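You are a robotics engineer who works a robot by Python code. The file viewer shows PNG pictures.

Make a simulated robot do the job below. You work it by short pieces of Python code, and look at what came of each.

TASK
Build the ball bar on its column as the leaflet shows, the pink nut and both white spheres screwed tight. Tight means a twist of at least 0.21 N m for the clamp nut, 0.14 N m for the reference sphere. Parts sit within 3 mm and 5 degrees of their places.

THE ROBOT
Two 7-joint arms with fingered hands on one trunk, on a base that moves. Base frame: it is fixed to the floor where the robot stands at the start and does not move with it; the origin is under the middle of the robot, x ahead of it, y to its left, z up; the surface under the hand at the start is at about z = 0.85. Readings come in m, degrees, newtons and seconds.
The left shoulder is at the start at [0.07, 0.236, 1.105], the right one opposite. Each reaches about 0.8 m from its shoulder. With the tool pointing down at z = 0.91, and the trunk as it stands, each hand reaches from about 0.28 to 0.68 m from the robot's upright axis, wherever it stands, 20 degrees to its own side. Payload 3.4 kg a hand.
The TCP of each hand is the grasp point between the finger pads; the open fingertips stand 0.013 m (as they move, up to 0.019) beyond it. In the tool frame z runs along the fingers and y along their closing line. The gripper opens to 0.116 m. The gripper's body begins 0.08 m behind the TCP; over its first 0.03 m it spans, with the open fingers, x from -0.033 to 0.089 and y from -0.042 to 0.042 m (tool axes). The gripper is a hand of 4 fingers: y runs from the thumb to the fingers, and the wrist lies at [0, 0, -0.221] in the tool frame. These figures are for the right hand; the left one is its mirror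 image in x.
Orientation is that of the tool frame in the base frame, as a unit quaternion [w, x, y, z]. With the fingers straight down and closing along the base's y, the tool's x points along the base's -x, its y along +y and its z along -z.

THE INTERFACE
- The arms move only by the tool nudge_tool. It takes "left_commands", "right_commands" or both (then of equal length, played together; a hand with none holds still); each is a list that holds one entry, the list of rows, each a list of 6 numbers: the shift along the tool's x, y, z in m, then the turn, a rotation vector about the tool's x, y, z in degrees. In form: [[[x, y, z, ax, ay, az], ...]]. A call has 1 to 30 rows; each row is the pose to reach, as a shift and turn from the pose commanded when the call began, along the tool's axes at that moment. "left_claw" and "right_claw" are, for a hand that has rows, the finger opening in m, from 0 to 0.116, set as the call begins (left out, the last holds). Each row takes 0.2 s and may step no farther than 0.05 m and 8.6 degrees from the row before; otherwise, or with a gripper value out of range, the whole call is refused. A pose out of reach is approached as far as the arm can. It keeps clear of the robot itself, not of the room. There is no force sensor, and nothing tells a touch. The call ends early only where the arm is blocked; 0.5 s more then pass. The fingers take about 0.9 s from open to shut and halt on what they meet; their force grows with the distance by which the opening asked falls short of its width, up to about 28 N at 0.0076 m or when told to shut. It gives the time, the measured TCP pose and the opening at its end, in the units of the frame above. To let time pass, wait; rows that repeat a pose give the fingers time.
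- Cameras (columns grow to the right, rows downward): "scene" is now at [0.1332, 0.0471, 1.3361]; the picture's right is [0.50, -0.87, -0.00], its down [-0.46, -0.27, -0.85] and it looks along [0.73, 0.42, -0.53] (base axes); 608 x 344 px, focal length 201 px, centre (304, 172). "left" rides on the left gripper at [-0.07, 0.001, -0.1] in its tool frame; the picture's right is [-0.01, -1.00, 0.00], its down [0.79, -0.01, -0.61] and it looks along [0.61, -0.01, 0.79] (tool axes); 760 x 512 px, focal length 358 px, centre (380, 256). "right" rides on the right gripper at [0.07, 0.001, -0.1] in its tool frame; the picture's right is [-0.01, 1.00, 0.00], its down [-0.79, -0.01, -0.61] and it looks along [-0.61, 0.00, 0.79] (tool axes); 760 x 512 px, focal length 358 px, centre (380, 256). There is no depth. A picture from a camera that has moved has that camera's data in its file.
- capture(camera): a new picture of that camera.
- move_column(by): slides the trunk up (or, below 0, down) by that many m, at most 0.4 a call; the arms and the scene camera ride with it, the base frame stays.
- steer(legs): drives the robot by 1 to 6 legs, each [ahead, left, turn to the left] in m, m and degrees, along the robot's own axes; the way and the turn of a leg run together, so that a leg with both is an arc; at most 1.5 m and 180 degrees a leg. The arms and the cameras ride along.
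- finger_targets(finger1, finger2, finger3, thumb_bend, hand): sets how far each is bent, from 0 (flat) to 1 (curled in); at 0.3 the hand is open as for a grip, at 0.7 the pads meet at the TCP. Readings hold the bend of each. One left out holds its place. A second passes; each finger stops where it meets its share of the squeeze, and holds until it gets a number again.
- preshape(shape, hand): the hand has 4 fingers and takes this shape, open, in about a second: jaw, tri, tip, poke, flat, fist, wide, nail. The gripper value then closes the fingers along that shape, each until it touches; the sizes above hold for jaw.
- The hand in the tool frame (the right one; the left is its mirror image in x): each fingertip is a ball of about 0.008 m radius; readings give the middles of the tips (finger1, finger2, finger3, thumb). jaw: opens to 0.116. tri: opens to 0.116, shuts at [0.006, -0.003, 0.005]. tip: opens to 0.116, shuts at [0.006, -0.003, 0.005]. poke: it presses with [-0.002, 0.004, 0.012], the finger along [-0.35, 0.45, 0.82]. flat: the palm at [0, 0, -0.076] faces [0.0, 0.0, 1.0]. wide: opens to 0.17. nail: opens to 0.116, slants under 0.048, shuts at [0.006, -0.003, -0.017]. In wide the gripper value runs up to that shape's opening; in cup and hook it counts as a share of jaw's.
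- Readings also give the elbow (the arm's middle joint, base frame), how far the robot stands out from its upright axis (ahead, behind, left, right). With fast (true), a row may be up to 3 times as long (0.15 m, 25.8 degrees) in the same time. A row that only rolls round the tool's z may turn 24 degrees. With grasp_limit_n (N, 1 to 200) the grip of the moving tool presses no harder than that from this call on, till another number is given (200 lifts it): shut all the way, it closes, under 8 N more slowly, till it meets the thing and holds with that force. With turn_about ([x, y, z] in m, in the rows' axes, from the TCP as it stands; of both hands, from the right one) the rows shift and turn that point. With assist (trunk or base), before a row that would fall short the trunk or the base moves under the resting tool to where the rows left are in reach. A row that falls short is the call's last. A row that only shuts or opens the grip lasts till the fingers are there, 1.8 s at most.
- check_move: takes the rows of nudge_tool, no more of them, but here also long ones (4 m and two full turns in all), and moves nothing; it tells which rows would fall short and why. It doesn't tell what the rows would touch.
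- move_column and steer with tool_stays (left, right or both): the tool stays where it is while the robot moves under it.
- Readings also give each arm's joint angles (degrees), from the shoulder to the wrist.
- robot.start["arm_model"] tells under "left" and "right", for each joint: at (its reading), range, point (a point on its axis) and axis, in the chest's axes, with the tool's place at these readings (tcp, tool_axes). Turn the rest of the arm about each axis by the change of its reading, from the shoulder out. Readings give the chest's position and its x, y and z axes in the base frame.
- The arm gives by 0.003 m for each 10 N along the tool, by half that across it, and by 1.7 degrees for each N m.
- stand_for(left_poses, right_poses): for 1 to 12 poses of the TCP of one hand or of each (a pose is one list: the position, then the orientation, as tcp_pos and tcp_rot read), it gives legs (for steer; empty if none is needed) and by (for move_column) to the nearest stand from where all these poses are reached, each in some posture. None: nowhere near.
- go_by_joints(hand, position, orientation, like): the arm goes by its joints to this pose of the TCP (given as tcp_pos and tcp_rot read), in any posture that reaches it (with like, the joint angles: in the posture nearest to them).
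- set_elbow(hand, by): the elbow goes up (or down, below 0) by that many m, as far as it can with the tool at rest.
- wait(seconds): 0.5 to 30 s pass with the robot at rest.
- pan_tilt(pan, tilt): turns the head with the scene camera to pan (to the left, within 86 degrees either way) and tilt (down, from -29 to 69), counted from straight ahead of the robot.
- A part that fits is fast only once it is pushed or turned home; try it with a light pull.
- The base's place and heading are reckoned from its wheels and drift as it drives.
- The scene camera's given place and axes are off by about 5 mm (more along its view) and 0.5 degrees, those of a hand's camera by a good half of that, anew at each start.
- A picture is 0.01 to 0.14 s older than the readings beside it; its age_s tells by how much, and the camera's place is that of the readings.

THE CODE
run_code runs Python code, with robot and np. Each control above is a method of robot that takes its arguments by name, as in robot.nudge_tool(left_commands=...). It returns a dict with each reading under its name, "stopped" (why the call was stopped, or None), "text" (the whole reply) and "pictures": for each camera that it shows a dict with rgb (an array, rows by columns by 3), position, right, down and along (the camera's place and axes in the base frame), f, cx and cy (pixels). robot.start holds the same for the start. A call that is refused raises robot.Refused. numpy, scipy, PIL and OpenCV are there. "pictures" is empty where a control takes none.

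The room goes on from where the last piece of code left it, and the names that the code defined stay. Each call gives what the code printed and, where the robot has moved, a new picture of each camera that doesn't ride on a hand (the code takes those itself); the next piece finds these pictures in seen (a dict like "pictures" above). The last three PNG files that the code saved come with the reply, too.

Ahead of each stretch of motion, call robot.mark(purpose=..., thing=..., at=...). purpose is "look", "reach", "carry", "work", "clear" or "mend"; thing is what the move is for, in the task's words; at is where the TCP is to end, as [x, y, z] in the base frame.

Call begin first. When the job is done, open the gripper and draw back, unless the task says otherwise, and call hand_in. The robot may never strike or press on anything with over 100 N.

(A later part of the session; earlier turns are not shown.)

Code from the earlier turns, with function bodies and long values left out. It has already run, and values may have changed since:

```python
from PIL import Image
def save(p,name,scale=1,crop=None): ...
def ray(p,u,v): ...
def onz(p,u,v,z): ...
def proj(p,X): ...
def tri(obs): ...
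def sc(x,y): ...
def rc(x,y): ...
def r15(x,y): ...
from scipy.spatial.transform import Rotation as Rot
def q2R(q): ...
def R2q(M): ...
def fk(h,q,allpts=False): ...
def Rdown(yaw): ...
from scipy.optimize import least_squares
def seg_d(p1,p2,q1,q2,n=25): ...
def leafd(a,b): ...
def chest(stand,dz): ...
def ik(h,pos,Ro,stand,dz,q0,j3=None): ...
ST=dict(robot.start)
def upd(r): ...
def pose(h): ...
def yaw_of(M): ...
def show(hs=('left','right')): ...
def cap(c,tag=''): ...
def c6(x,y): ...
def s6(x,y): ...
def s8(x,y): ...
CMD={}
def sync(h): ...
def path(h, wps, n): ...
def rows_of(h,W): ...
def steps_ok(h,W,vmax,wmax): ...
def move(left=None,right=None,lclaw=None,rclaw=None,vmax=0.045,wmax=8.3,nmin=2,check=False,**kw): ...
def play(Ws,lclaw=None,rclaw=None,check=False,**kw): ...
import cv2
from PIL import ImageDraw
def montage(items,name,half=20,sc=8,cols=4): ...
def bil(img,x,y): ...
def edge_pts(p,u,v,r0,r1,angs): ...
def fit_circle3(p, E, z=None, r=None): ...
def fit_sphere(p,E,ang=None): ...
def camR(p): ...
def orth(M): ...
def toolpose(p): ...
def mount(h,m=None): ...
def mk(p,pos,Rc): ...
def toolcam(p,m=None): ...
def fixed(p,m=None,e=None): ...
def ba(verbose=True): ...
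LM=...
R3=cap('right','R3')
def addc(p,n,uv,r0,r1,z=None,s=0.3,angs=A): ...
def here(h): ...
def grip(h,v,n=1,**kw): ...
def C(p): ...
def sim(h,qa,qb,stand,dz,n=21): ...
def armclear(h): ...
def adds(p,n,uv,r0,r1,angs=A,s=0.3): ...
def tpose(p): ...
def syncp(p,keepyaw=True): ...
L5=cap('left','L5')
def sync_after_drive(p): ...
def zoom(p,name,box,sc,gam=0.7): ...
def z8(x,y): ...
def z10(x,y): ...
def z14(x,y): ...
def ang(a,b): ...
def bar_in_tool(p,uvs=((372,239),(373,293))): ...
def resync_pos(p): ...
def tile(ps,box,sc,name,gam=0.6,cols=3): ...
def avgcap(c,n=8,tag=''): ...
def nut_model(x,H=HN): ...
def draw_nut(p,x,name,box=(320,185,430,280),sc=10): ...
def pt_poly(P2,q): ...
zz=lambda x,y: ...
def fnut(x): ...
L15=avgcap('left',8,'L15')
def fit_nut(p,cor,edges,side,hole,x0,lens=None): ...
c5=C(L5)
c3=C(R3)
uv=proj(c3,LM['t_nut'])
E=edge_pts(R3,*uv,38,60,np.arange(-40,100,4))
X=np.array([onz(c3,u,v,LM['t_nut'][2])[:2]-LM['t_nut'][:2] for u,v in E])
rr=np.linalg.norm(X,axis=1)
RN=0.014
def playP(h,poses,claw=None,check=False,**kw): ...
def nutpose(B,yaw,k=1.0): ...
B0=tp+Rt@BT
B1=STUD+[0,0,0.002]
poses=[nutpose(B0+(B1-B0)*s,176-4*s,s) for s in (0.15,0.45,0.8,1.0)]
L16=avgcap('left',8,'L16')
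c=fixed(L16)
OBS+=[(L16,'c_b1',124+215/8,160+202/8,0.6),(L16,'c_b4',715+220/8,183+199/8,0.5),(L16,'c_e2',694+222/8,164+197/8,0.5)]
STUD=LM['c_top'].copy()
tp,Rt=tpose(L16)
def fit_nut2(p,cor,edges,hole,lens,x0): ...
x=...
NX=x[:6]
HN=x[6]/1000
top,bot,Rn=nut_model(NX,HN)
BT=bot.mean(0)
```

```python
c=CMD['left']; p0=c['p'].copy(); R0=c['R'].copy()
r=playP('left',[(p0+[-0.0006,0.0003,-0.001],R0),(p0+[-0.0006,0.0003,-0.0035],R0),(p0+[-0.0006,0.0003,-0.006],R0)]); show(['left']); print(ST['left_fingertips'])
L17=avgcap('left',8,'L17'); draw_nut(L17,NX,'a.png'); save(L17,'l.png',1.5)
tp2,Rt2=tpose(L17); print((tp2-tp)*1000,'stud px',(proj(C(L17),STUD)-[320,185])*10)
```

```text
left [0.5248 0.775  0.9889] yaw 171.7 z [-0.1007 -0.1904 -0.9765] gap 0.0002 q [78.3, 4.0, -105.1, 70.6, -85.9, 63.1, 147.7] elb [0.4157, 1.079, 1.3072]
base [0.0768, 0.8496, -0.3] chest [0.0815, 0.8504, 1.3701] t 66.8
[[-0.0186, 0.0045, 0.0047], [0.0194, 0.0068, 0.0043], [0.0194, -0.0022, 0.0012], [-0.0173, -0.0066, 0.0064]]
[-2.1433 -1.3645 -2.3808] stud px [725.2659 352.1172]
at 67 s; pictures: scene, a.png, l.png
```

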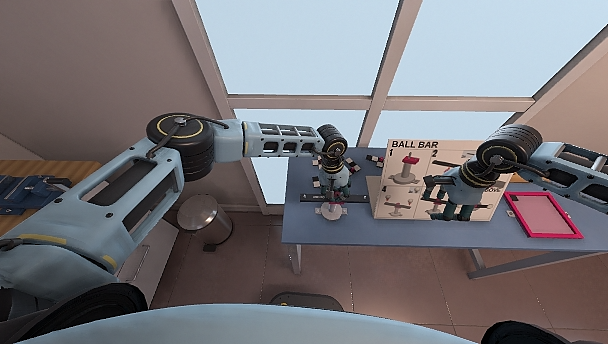

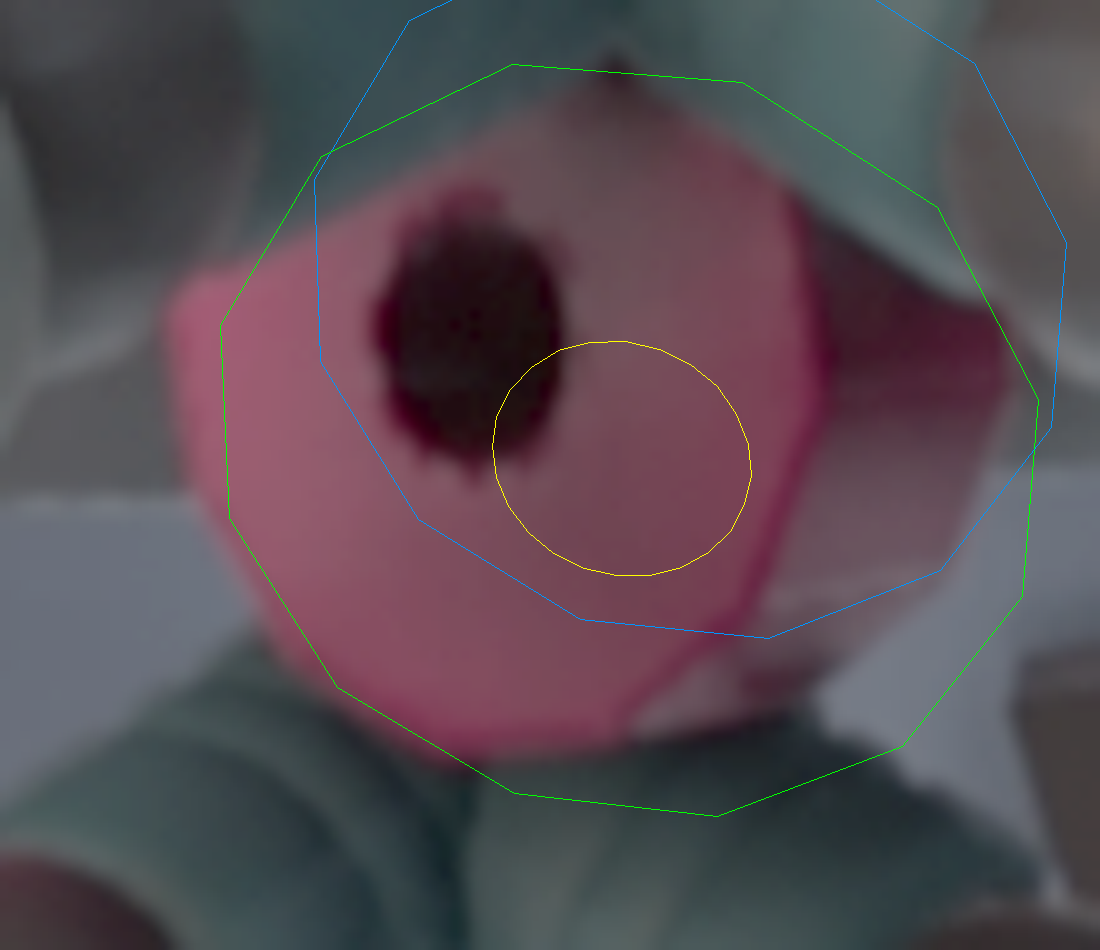

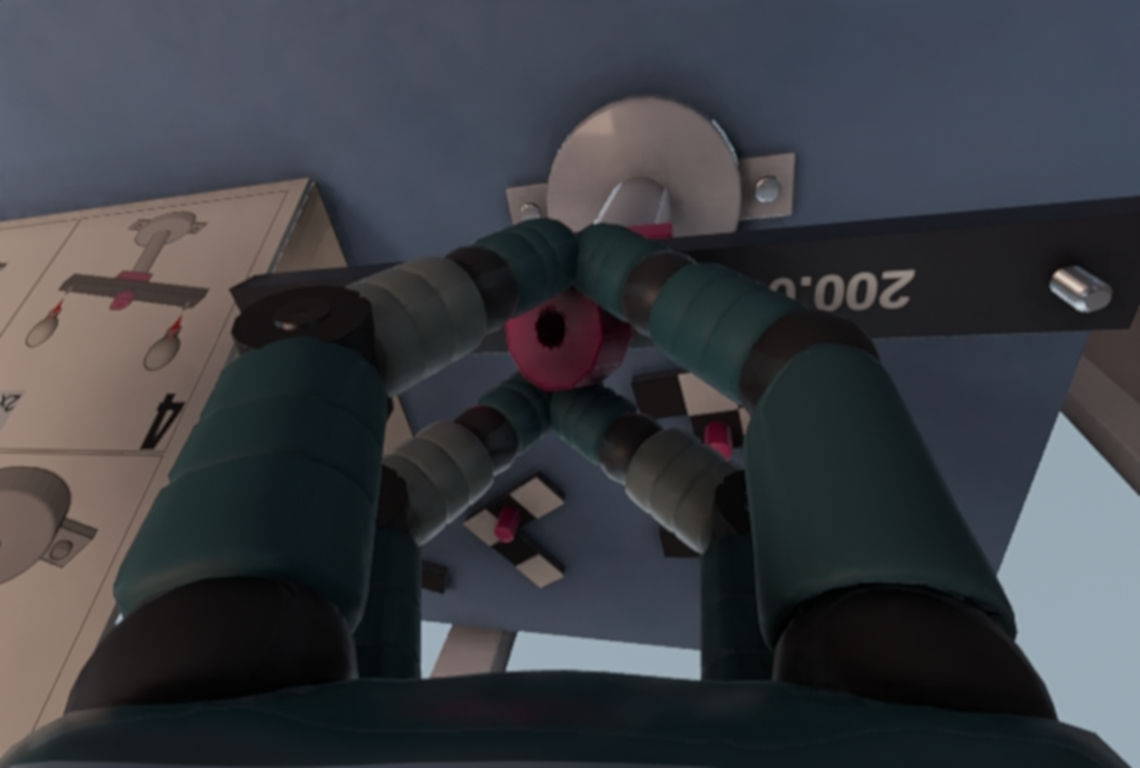

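```python
def fit_nut3(p,cor,bcor,edges,side,hole,x0):
    t=toolcam(p)
    def f(x):
        top,bot,Rn=nut_model(x,0.012); T=np.array([proj(t,X) for X in top]);B=np.array([proj(t,X) for X in bot])
        res=[]
        for c in cor: res+=list((T[np.argmin(np.linalg.norm(T-c,axis=1))]-c)/1.0)
        for c in bcor: res+=list((B[np.argmin(np.linalg.norm(B-c,axis=1))]-c)/1.2)
        res+=[pt_poly(T,e)/0.6 for e in edges]
        hull=cv2.convexHull(np.vstack([T,B]).astype(np.float32))[:,0]
        res+=[pt_poly(hull.astype(float),e)/0.6 for e in side]
        res+=list((proj(t,x[:3]/1000)-hole)/0.7)
        return np.array(res)
    best=None
    for rz in (0,10,20):
        x0=np.array(x0,float);x0[5]=rz
        s=least_squares(f,x0,jac=lambda x:np.array([(f(x+0.02*e)-f(x-0.02*e))/0.04 for e in np.eye(6)]).T)
        if best is None or s.cost<best.cost: best=s
    s=best; print(np.round(s.x,1),round(2*s.cost,1),np.round(np.sqrt(np.diag(np.linalg.inv(s.jac.T@s.jac))),1)); return s.x
NX3=fit_nut3(L17,[zz(828,395),zz(745,615)],[zz(940,588)],[zz(168,350),zz(187,470),zz(240,590),zz(340,712),zz(530,755),zz(680,668),zz(790,500),zz(805,250)],[zz(975,470),zz(880,640),zz(1005,390)],zz(470,340),[-2,4,3,35,30,0])
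top,bot,Rn3=nut_model(NX3,0.012); HN=0.012
def nut_model(x,H=0.012):
    Rn=Rot.from_rotvec(np.radians([x[3],x[4],0])).as_matrix(); a=np.radians(x[5]+np.arange(12)*30)
    ring=np.c_[RN*np.cos(a),RN*np.sin(a),np.zeros(12)]
    return x[:3]/1000+ring@Rn.T, x[:3]/1000+(ring+[0,0,H])@Rn.T, Rn
draw_nut(L17,NX3,'a.png')
c=fixed(L17); montage([(L17,*proj(c,LM[n])) for n in('c_b1','c_b4','c_e2')],'b.png',25,8,3)
print('bottom in tool',bot.mean(0),'bottom-stud',(tp2+Rt2@bot.mean(0)-STUD)*1000,'top-stud',(tp2+Rt2@top.mean(0)-STUD)*1000,'axis',Rt2@Rn3[:,2])
for f_ in ST['left_fingertips']:
    q=Rn3.T@(np.array(f_)-top.mean(0)); print('tip in nut frame: r %.1f z %.1f ang %.0f'%(np.hypot(q[0],q[1])*1000,q[2]*1000,np.degrees(np.arctan2(q[1],q[0]))),'world',tp2+Rt2@f_)
q=Rn3.T@(Rt2.T@(STUD-tp2)-top.mean(0)); print('stud in nut frame',q*1000)
S4=avgcap('scene',6); zoom(S4,'c.png',(305,175,365,225),16)
```

```text
[-0.7  4.5  4.7 37.  27.5 -5.4] 8.9 [0.6 0.1 0.8 0.7 1.3 1. ]
bottom in tool [ 0.0045 -0.0024  0.013 ] bottom-stud [ 0.9049 -2.4397 -1.7952] top-stud [-4.2079 -6.8584  8.1211] axis [ 0.4261  0.3682 -0.8264]
tip in nut frame: r 16.2 z -7.7 ang -171 world [0.506  0.7737 0.986 ]
tip in nut frame: r 19.0 z 7.0 ang 14 world [0.5432 0.7661 0.9841]
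tip in nut frame: r 19.0 z 10.1 ang -14 world [0.5447 0.7754 0.9853]
tip in nut frame: r 20.0 z 0.5 ang -149 world [0.5085 0.784  0.982 ]
stud in nut frame [-0.5907 -2.9501 11.0293]
at 67 s; pictures: a.png, b.png, c.png
```

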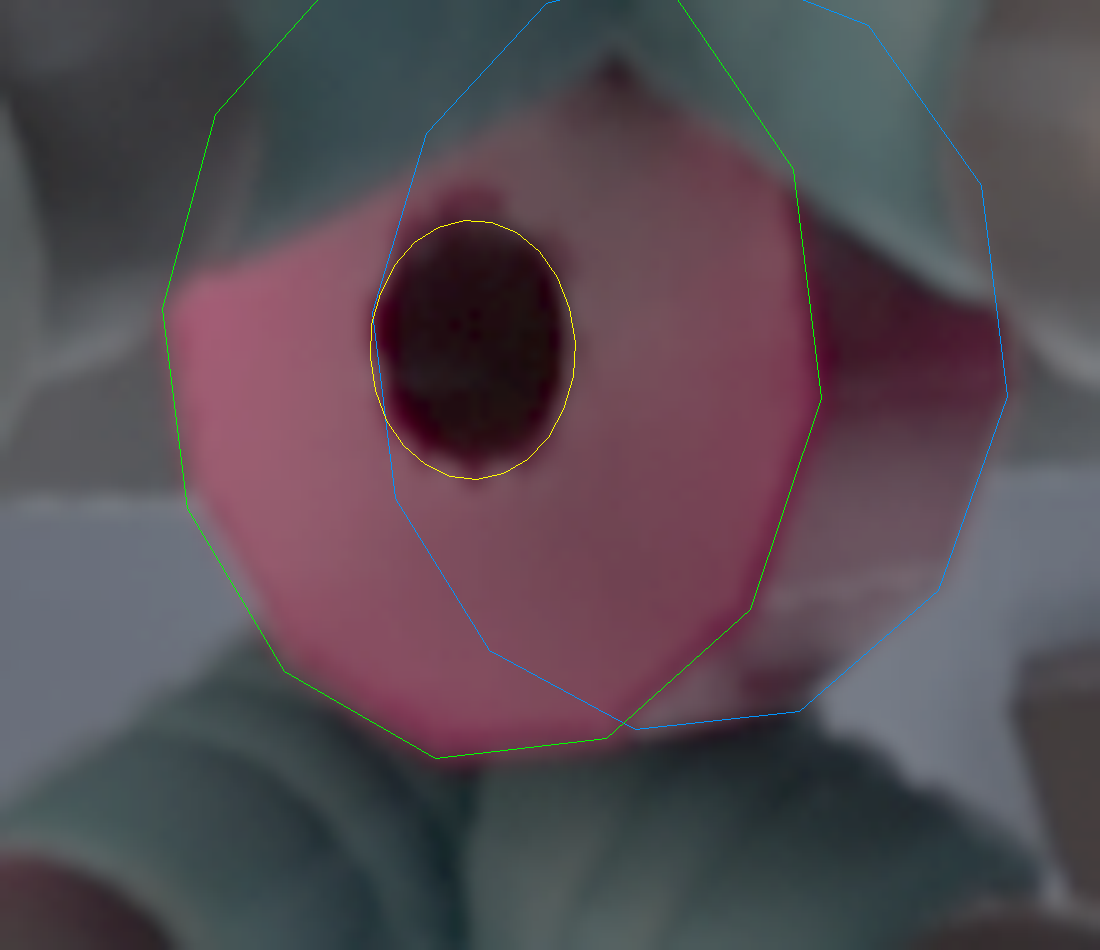

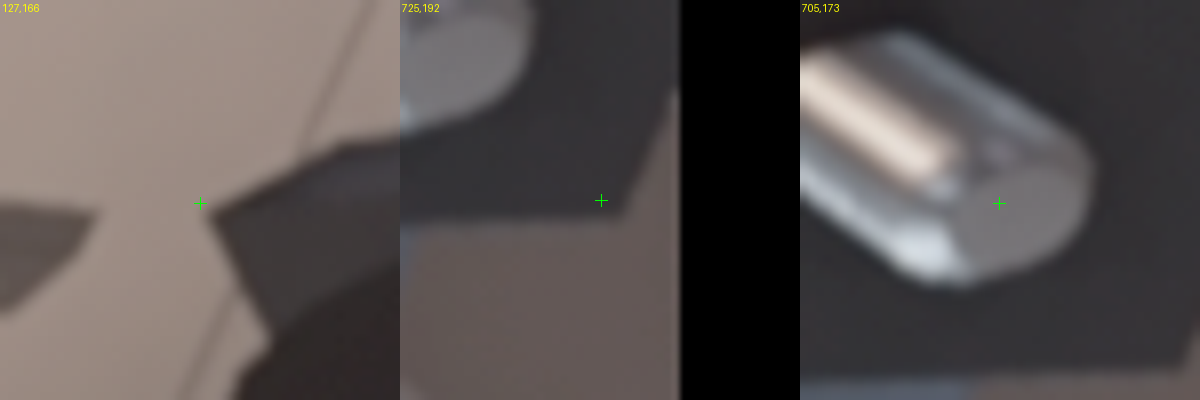

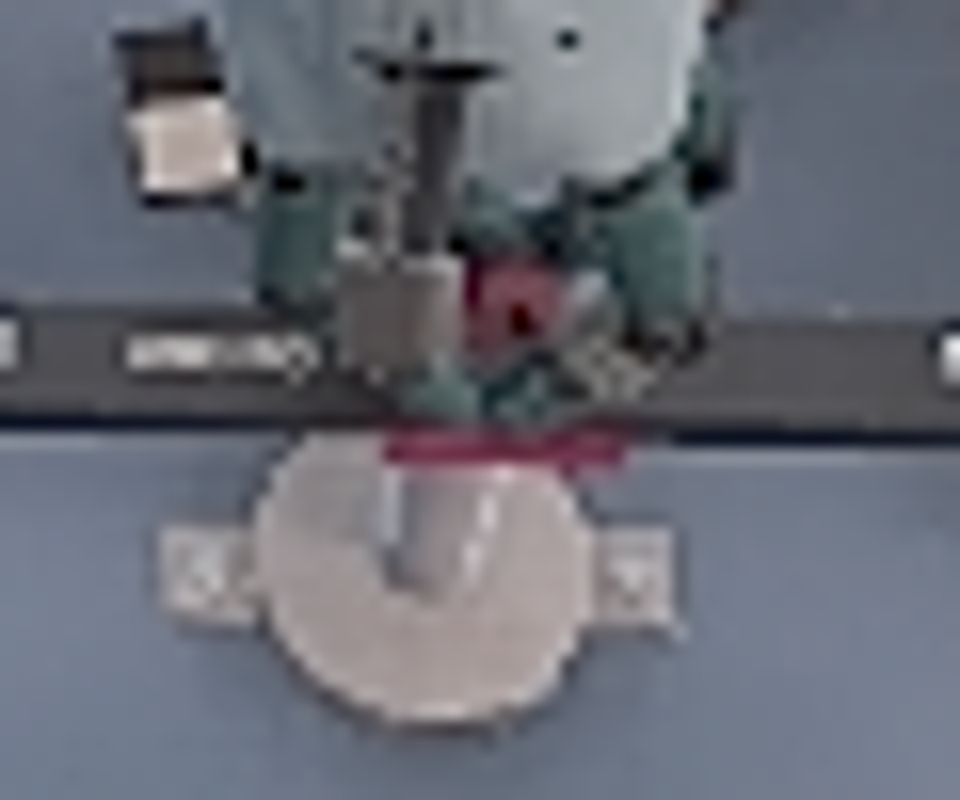

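```python
L16['sig']=[1,1,1,.08,.08,.08];L17['sig']=[1,1,1,.08,.08,.08];L15['sig']=[1,1,1,.08,.08,.08]
OBS+=[(L17,'c_b1',127+208/8,166+216/8,0.6),(L17,'c_b4',725+222/8,192+219/8,0.5),(L17,'c_e2',705+219/8,173+220/8,0.5)]
ba('c_t'); STUD=LM['c_top'].copy(); print(L15['e'],L16['e'],L17['e'])
tp2,Rt2=tpose(L17); top,bot,Rn3=nut_model(NX3); print('bottom-stud',(tp2+Rt2@bot.mean(0)-STUD)*1000)
tp,Rt=tpose(L16); top,bot,_=nut_model(NX); print('before push bottom-stud',(tp+Rt@bot.mean(0)-STUD)*1000)
robot.mark(purpose='mend',thing='pink nut',at=[0.527,0.752,0.984])
c=CMD['left']; p0=c['p'].copy(); R0=c['R'].copy()
r=playP('left',[(p0+[-0.0006,-0.0008,0.002],R0),(p0+[-0.0012,-0.0016,0.004],R0),(p0+[-0.0015,-0.002,0.006],R0),(p0+[-0.0015,-0.002,0.0075],R0)]); show(['left']); print(ST['left_fingertips'])
L18=avgcap('left',8,'L18'); draw_nut(L18,NX3,'a.png'); print((toolpose(L18)[0]-toolpose(L17)[0])*1000)
```

```text
cost 108.9 dof 122
right [-3.86  3.81  1.27  0.21  0.02 -0.04] +- [0.3  0.3  0.36 0.08 0.11 0.11]
left [ 5.03 -1.19  2.17 -0.49 -0.2  -0.82] +- [0.33 0.26 0.44 0.09 0.08 0.12]
c_top [0.5279 0.7779 0.9767] [0.24 0.31 0.54]
 big ('R2', 't_peg') [0.7565 2.2457]
 big ('tip', array([0.019 , 0.0204, 0.0047])) [2.7402 0.8739]
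[ 0.1097 -0.1     0.8622  0.0032 -0.0037 -0.0036] [-0.061  -0.6362  0.3942  0.0018 -0.0017 -0.0319] [-0.5166 -0.6687 -0.1343 -0.0108  0.0054 -0.0126]
bottom-stud [ 0.3393 -3.0605 -2.0261]
before push bottom-stud [ 0.9305 -0.4607  1.6117]
left [0.5248 0.7734 0.9938] yaw 171.7 z [-0.1006 -0.1884 -0.9769] gap 0.0002 q [79.0, 4.2, -104.9, 71.6, -85.8, 63.6, 148.6] elb [0.416, 1.0745, 1.3106]
base [0.0768, 0.8496, -0.3] chest [0.0818, 0.8506, 1.3691] t 68.4
[[-0.0188, 0.0053, 0.003], [0.0191, 0.01, 0.0047], [0.0183, -0.0017, 0.0023], [-0.0188, -0.0059, 0.0018]]
[-0.9611 -1.8236  5.1519]
at 69 s; pictures: scene, a.png
```

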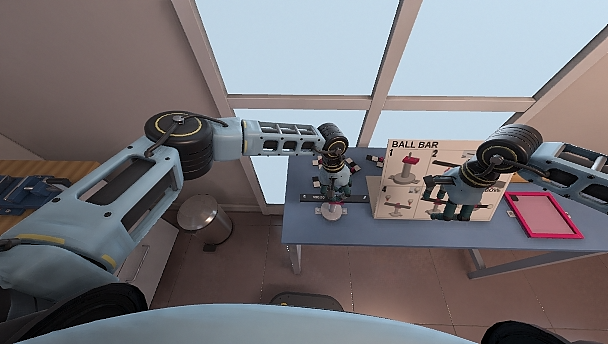

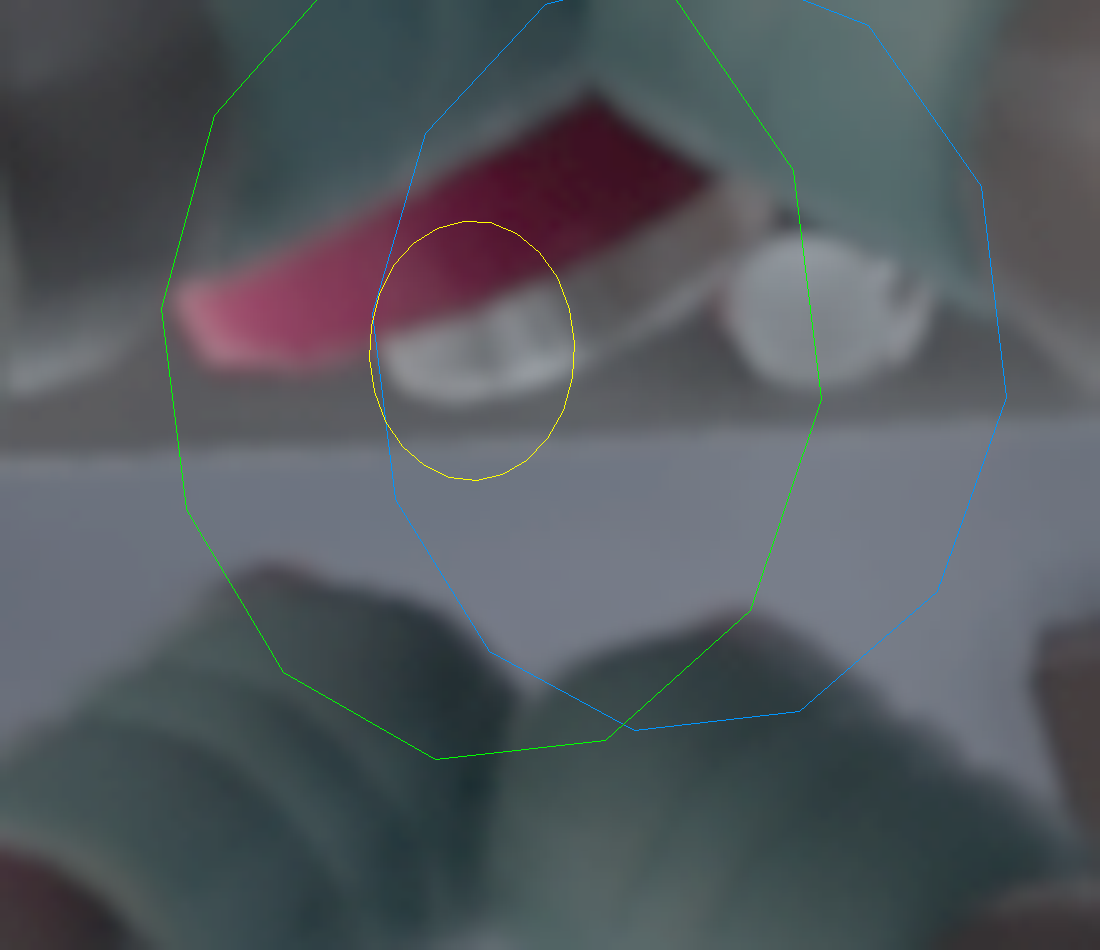

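```python
L19=avgcap('left',6,'L19'); save(L19,'l.png',2); zoom(L19,'a.png',(290,110,470,280),6)
S5=avgcap('scene',6); zoom(S5,'c.png',(295,175,375,245),14)
```

```text
at 69 s; pictures: l.png, a.png, c.png
```

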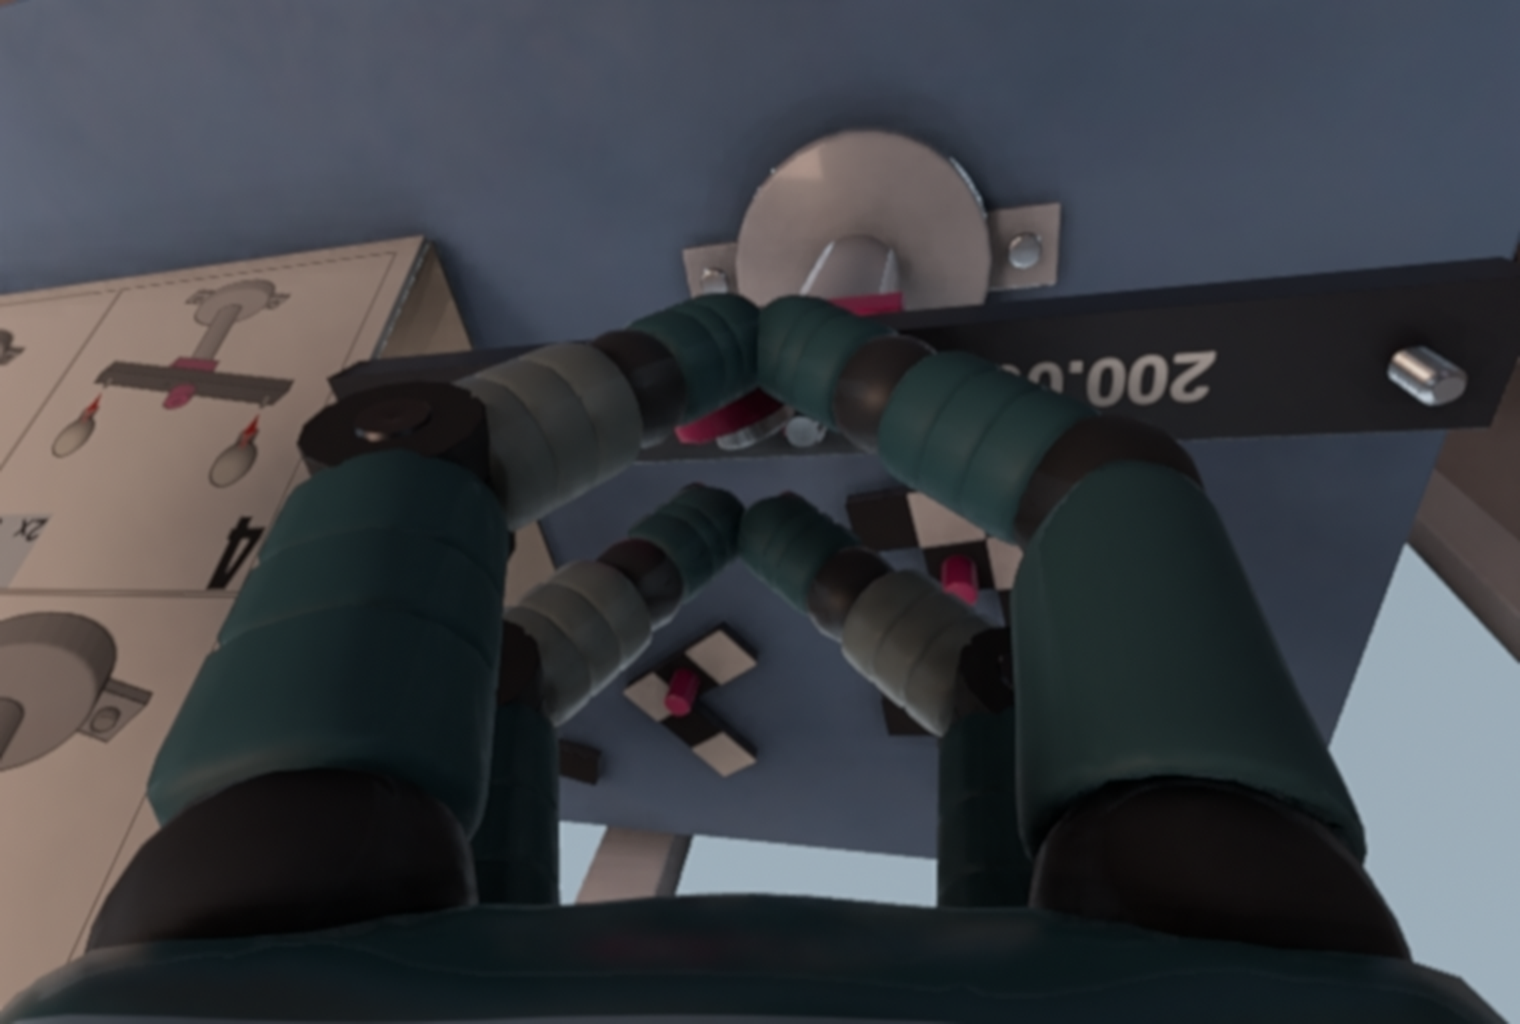

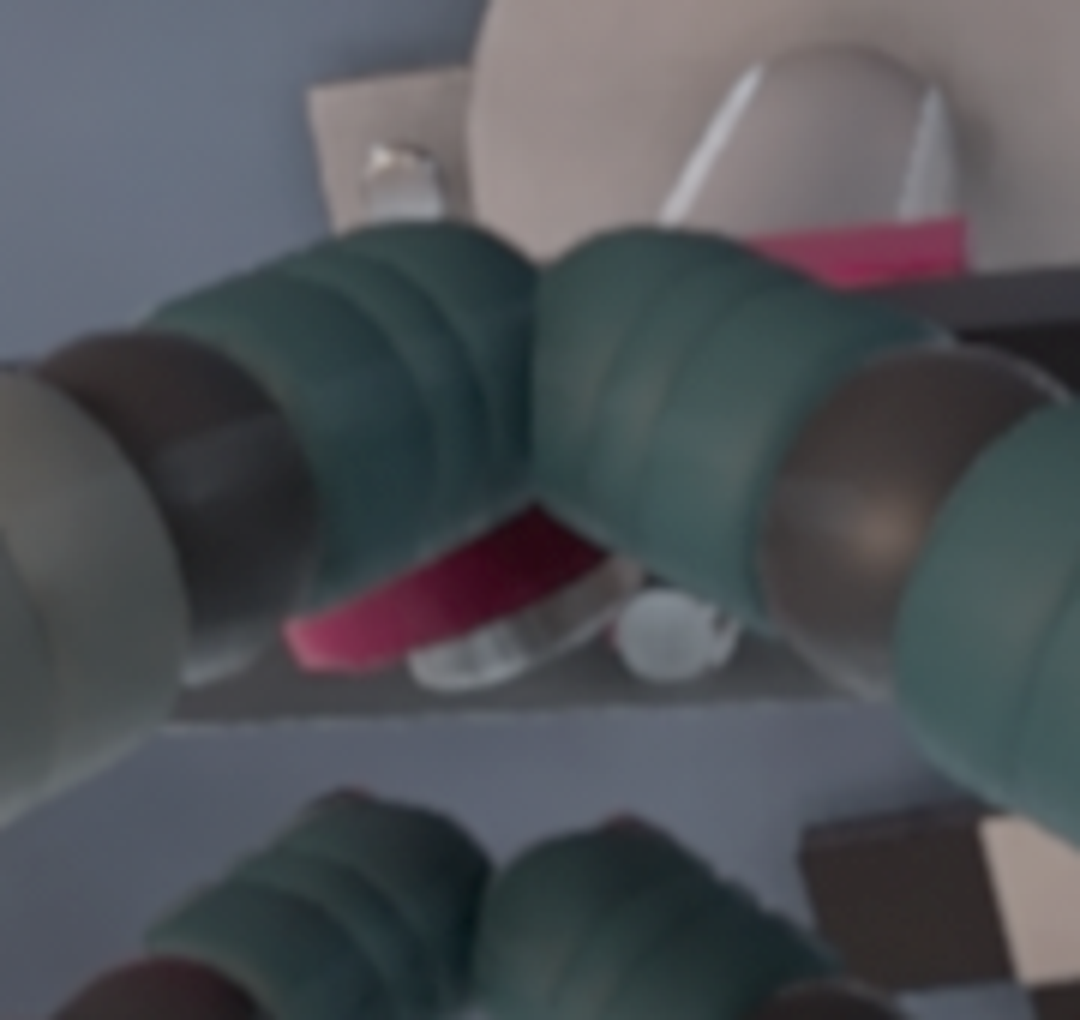

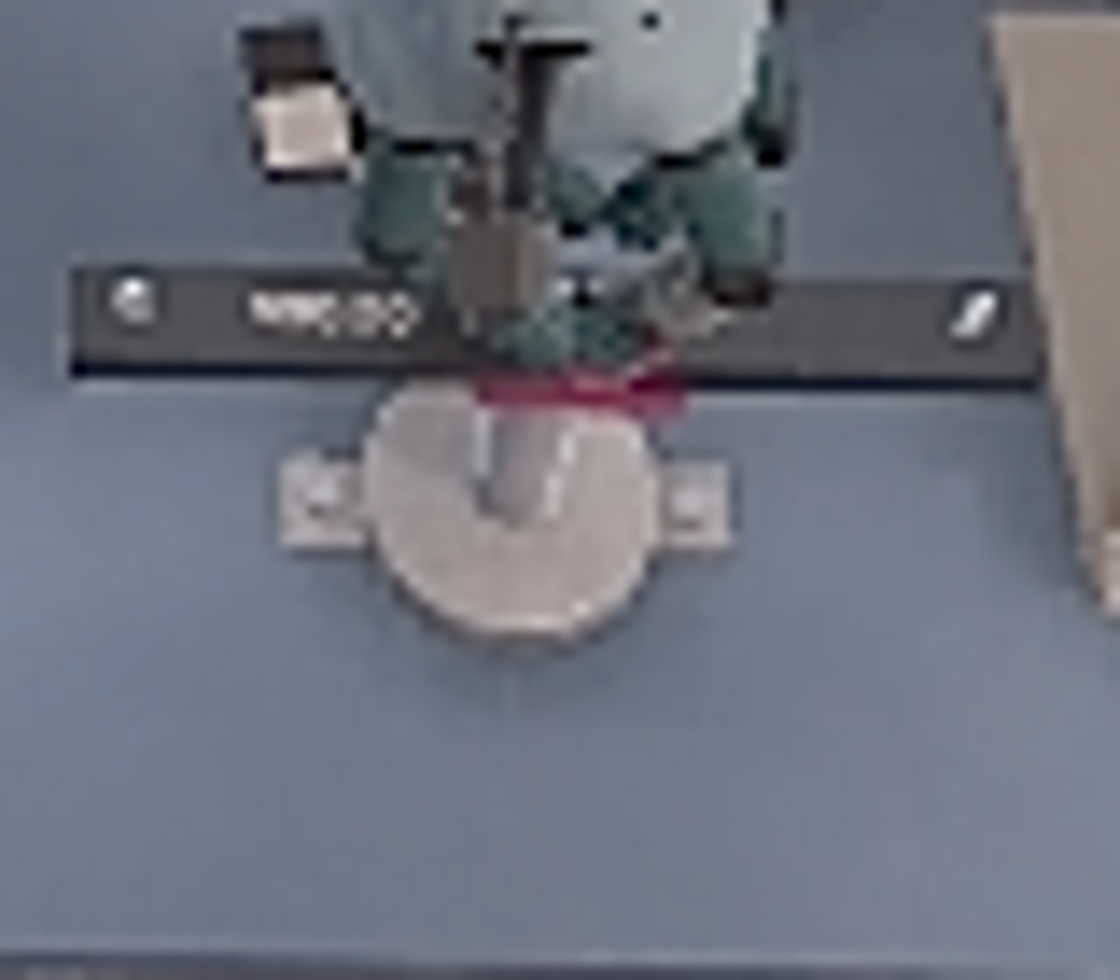

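```python
c19=fixed(L19)
montage([(L19,*proj(c19,LM[n])) for n in('c_b1','c_b4','c_e2','c_top')],'b.png',25,8,4)
def nutw(x,H=0.012,hb=0.004,rb=0.008,n=36):
    # x: top centre (mm, world), tilt, heading of the down axis, spin
    t,hd,sp=np.radians(x[3:6]); a=np.array([np.sin(t)*np.cos(hd),np.sin(t)*np.sin(hd),-np.cos(t)])
    e1=np.array([-np.sin(hd),np.cos(hd),0]); e2=np.cross(a,e1); c=x[:3]/1000
    k=sp+np.arange(12)*np.pi/6; ring=RN*(np.cos(k)[:,None]*e1+np.sin(k)[:,None]*e2)
    k=np.arange(n)*2*np.pi/n; rg=rb*(np.cos(k)[:,None]*e1+np.sin(k)[:,None]*e2)
    return c+ring,c+ring+a*H,c+rg+a*H,c+rg+a*(H+hb),a
def drawW(p,c,x,name,box,sc,**kw):
    parts=nutw(x,**kw)[:4]
    a=np.asarray(Image.fromarray(p['rgb']).crop(box)).astype(float); a=(255*(a/255)**0.55).astype(np.uint8)
    im=Image.fromarray(a).resize((a.shape[1]*sc,a.shape[0]*sc),Image.BICUBIC); d=ImageDraw.Draw(im)
    for ring,col in zip(parts,[(0,255,0),(0,150,255),(255,128,0),(255,255,0)]):
        pts=[tuple((proj(c,X)-box[:2])*sc) for X in ring]; d.line(pts+pts[:1],fill=col)
    im.save(name)
zoom(L19,'a.png',(325,185,425,235),14,0.5)
```

```text
at 69 s; pictures: b.png, a.png
```

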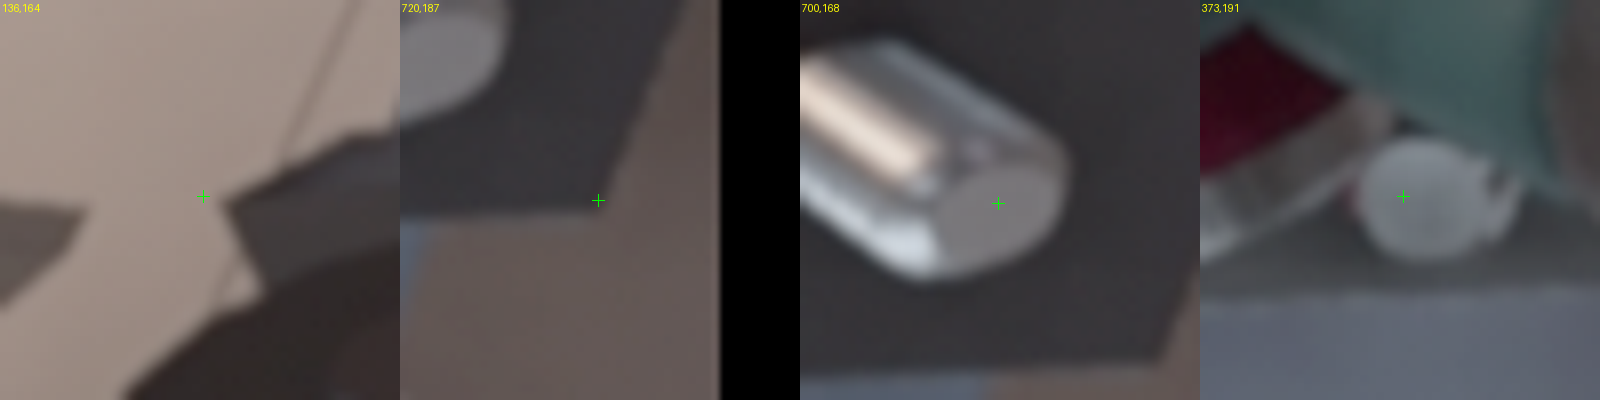

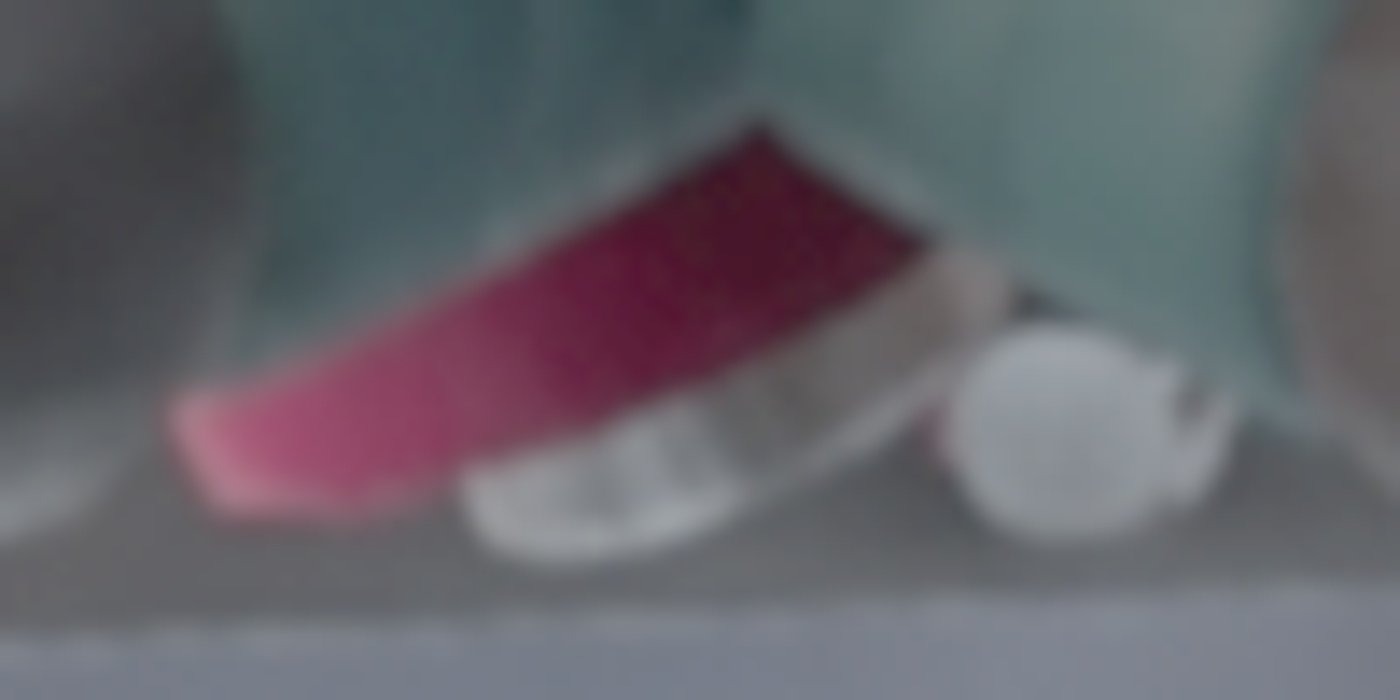

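```python
L19['sig']=[1,1,1,.08,.08,.08]
OBS+=[(L19,'c_b1',136+222/8,164+204/8,0.6),(L19,'c_b4',720+203/8,187+212/8,0.5),(L19,'c_e2',700+200/8,168+212/8,0.5),(L19,'c_top',325+1062/14,185+434/14,0.4)]
ba('c_t'); STUD=LM['c_top'].copy(); c19=C(L19); tp3,Rt3=tpose(L19); print(L19['e'],tp3); ZBAR=LM['c_b1'][2]; print(ZBAR)
z14b=lambda x,y:np.array([325+x/14,185+y/14])
pink=[z14b(*q) for q in [(168,420),(190,470),(222,518),(290,522),(360,522),(440,488),(560,440),(700,385),(800,325),(900,258)]]
boss=[z14b(*q) for q in [(463,485),(480,535),(520,560),(580,565),(680,538),(760,495),(860,445),(940,385),(1010,310)]]
def hullof(*rings):
    return cv2.convexHull(np.array([proj(c19,X) for r_ in rings for X in r_],np.float32))[:,0].astype(float)
def fn(x):
    T,B,B2,B3,a=nutw(x,hb=x[6]/1000,rb=x[7]/1000)
    h1=hullof(T,B);h2=hullof(B2,B3)
    return np.array([pt_poly(h1,e)/0.5 for e in pink]+[pt_poly(h2,e)/0.5 for e in boss]+[(min(np.vstack([T,B,B3])[:,2])-ZBAR)/0.0003,(x[6]-4.2)/0.7,(x[7]-8)/0.7])
sols=[]
for t0 in (70,90,110):
  for sp in (0,10,20):
    x0=np.array([514,762,975,t0,22,sp,4,8.])
    s=least_squares(fn,x0,jac=lambda x:np.array([(fn(x+0.02*e)-fn(x-0.02*e))/0.04 for e in np.eye(8)]).T)
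    sols.append((2*s.cost,s.x))
sols.sort(key=lambda s:s[0])
for c_,x in sols[:5]: print(round(c_,1),np.round(x,1))
XW=sols[0][1]; T,B,B2,B3,a=nutw(XW,hb=XW[6]/1000,rb=XW[7]/1000)
print('axis',a,'head centre',(T.mean(0)+B.mean(0))/2,'low pts',np.vstack([T,B])[np.argsort(np.vstack([T,B])[:,2])[:4]],'bar front edge x',np.interp(0.76,[LM['c_b1'][1],LM['c_b3'][1]],[LM['c_b1'][0],LM['c_b3'][0]]))
for f_ in ST['left_fingertips']:
    w=tp3+Rt3@f_; d=w-T.mean(0); zz_=d@a; print('tip',w,'nut z %.1f r %.1f'%(zz_*1000,np.linalg.norm(d-zz_*a)*1000))
d=STUD-T.mean(0); print('stud top nut z',d@a*1000,np.linalg.norm(d-(d@a)*a)*1000)
drawW(L19,c19,XW,'a.png',(290,110,470,280),6,hb=XW[6]/1000,rb=XW[7]/1000); drawW(S5,S5,XW,'c.png',(315,180,365,215),24)
```

```text
cost 111.7 dof 130
right [-3.8   3.81  1.27  0.2   0.02 -0.05] +- [0.29 0.3  0.35 0.08 0.11 0.11]
left [ 5.02 -1.15  2.14 -0.49 -0.19 -0.8 ] +- [0.33 0.25 0.44 0.08 0.08 0.11]
c_top [0.5279 0.778  0.9766] [0.24 0.3  0.53]
 big ('R2', 't_peg') [0.7532 2.2469]
 big ('tip', array([0.019 , 0.0204, 0.0047])) [2.8174 0.8649]
[-0.5465 -0.6545  0.5253  0.0042  0.0076  0.0131] [0.5244 0.7743 0.9938]
0.9620118455210014
6.2 [511.3 763.4 975.8  92.4  22.1  21.5   5.    8. ]
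6.2 [511.3 763.4 975.8  92.4  22.1  21.4   5.    8. ]
6.2 [511.3 763.4 975.8  92.4  22.1  21.5   5.    8. ]
6.2 [511.3 763.4 975.8  92.4  22.1  -8.5   5.    8. ]
8.0 [511.2 763.5 976.   92.3  22.5  -2.9   4.9   8.1]
axis [0.9257 0.3758 0.0427] head centre [0.5169 0.7657 0.9761] low pts [[0.5126 0.7617 0.962 ]
 [0.5237 0.7662 0.9625]
 [0.5099 0.7684 0.9628]
 [0.521  0.7729 0.9633]] bar front edge x 0.515995753702995
tip [0.5049 0.7712 0.9933] nut z -2.3 r 20.1
tip [0.5415 0.761  0.9897] nut z 27.6 r 18.7
tip [0.5425 0.7729 0.9898] nut z 33.0 r 12.9
tip [0.5064 0.7823 0.9923] nut z 3.3 r 25.3
stud top nut z 20.874154201582577 7.223348036125019
at 69 s; pictures: a.png, c.png
```

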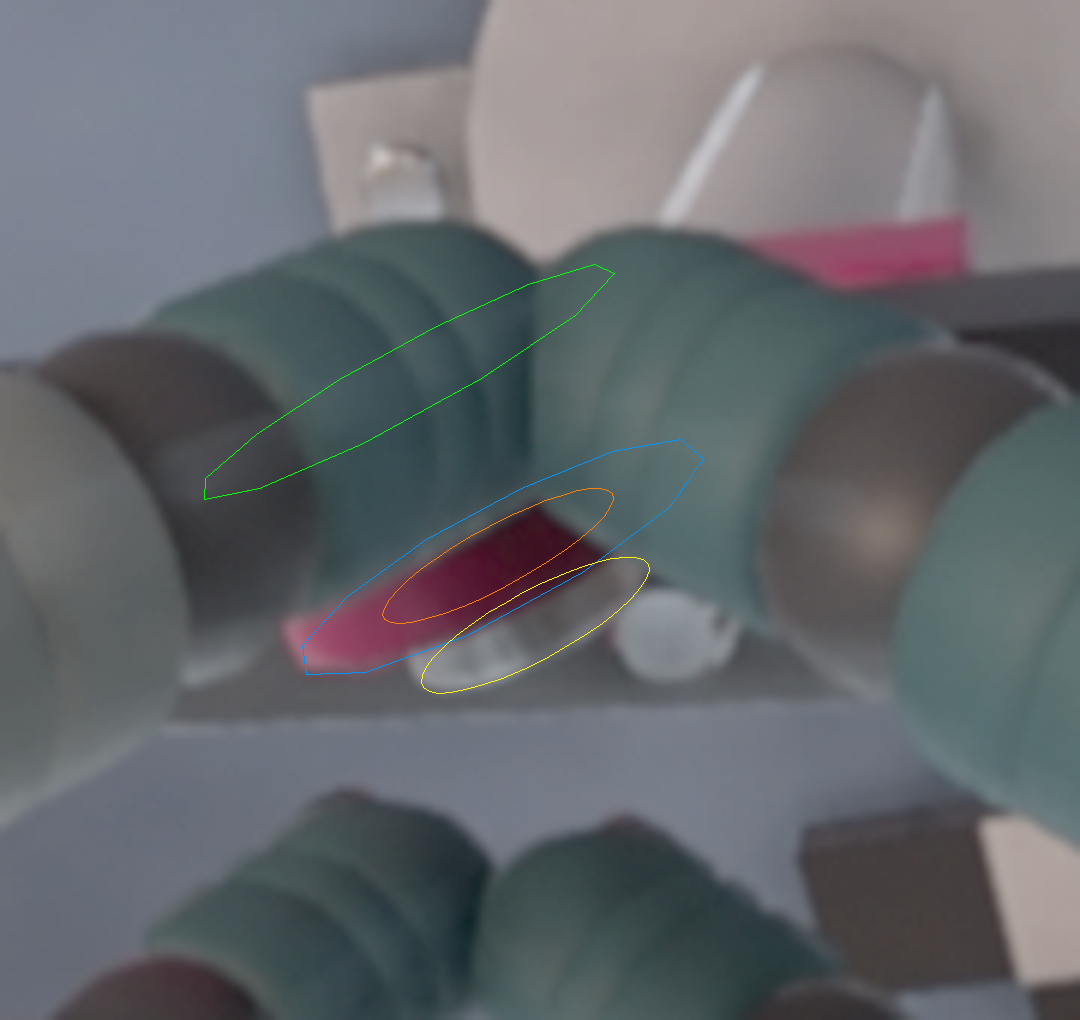

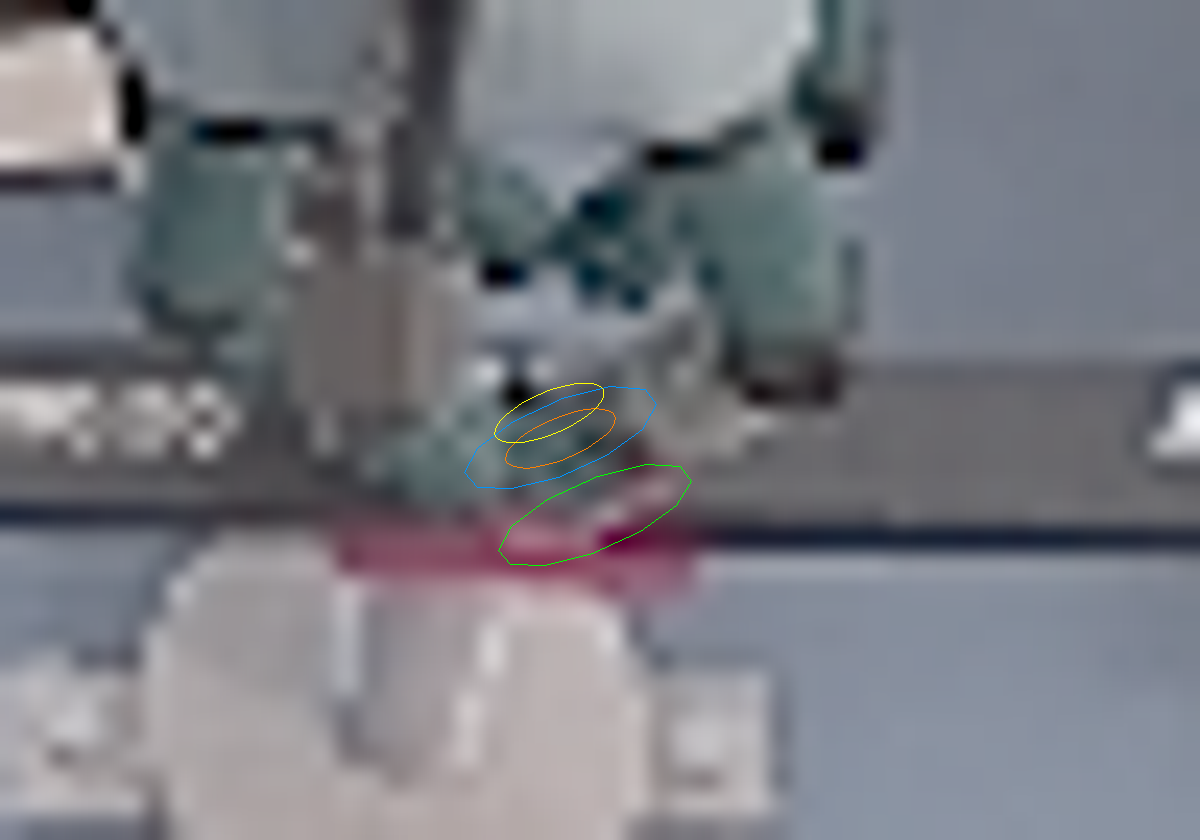

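```python
c=CMD['left']; p0=c['p'].copy(); R0=c['R'].copy()
zs=[0.0006,0.0012,0.0018,0.0025,0.0033,0.0045,0.006,0.008]
r=playP('left',[(p0+[min(z,0.004)*0.15,-min(z,0.004)*0.35,z],R0) for z in zs]); show(['left']); print(ST['left_fingertips'])
L20=avgcap('left',6,'L20'); drawW(L20,fixed(L20),XW,'a.png',(290,110,470,280),6,hb=0.005,rb=0.008); save(L20,'l.png',1.5)
```

```text
left [0.5246 0.7719 1.0016] yaw 171.9 z [-0.0984 -0.1887 -0.9771] gap 0.0002 q [79.7, 4.2, -104.4, 72.0, -85.5, 64.3, 148.9] elb [0.4215, 1.0788, 1.3125]
base [0.0769, 0.8496, -0.3] chest [0.0826, 0.8494, 1.3697] t 70.7
[[-0.0187, 0.0064, 0.0031], [0.018, 0.0074, 0.0044], [0.0187, -0.0053, 0.0031], [-0.0191, -0.0056, 0.0033]]
at 71 s; pictures: scene, a.png, l.png
```

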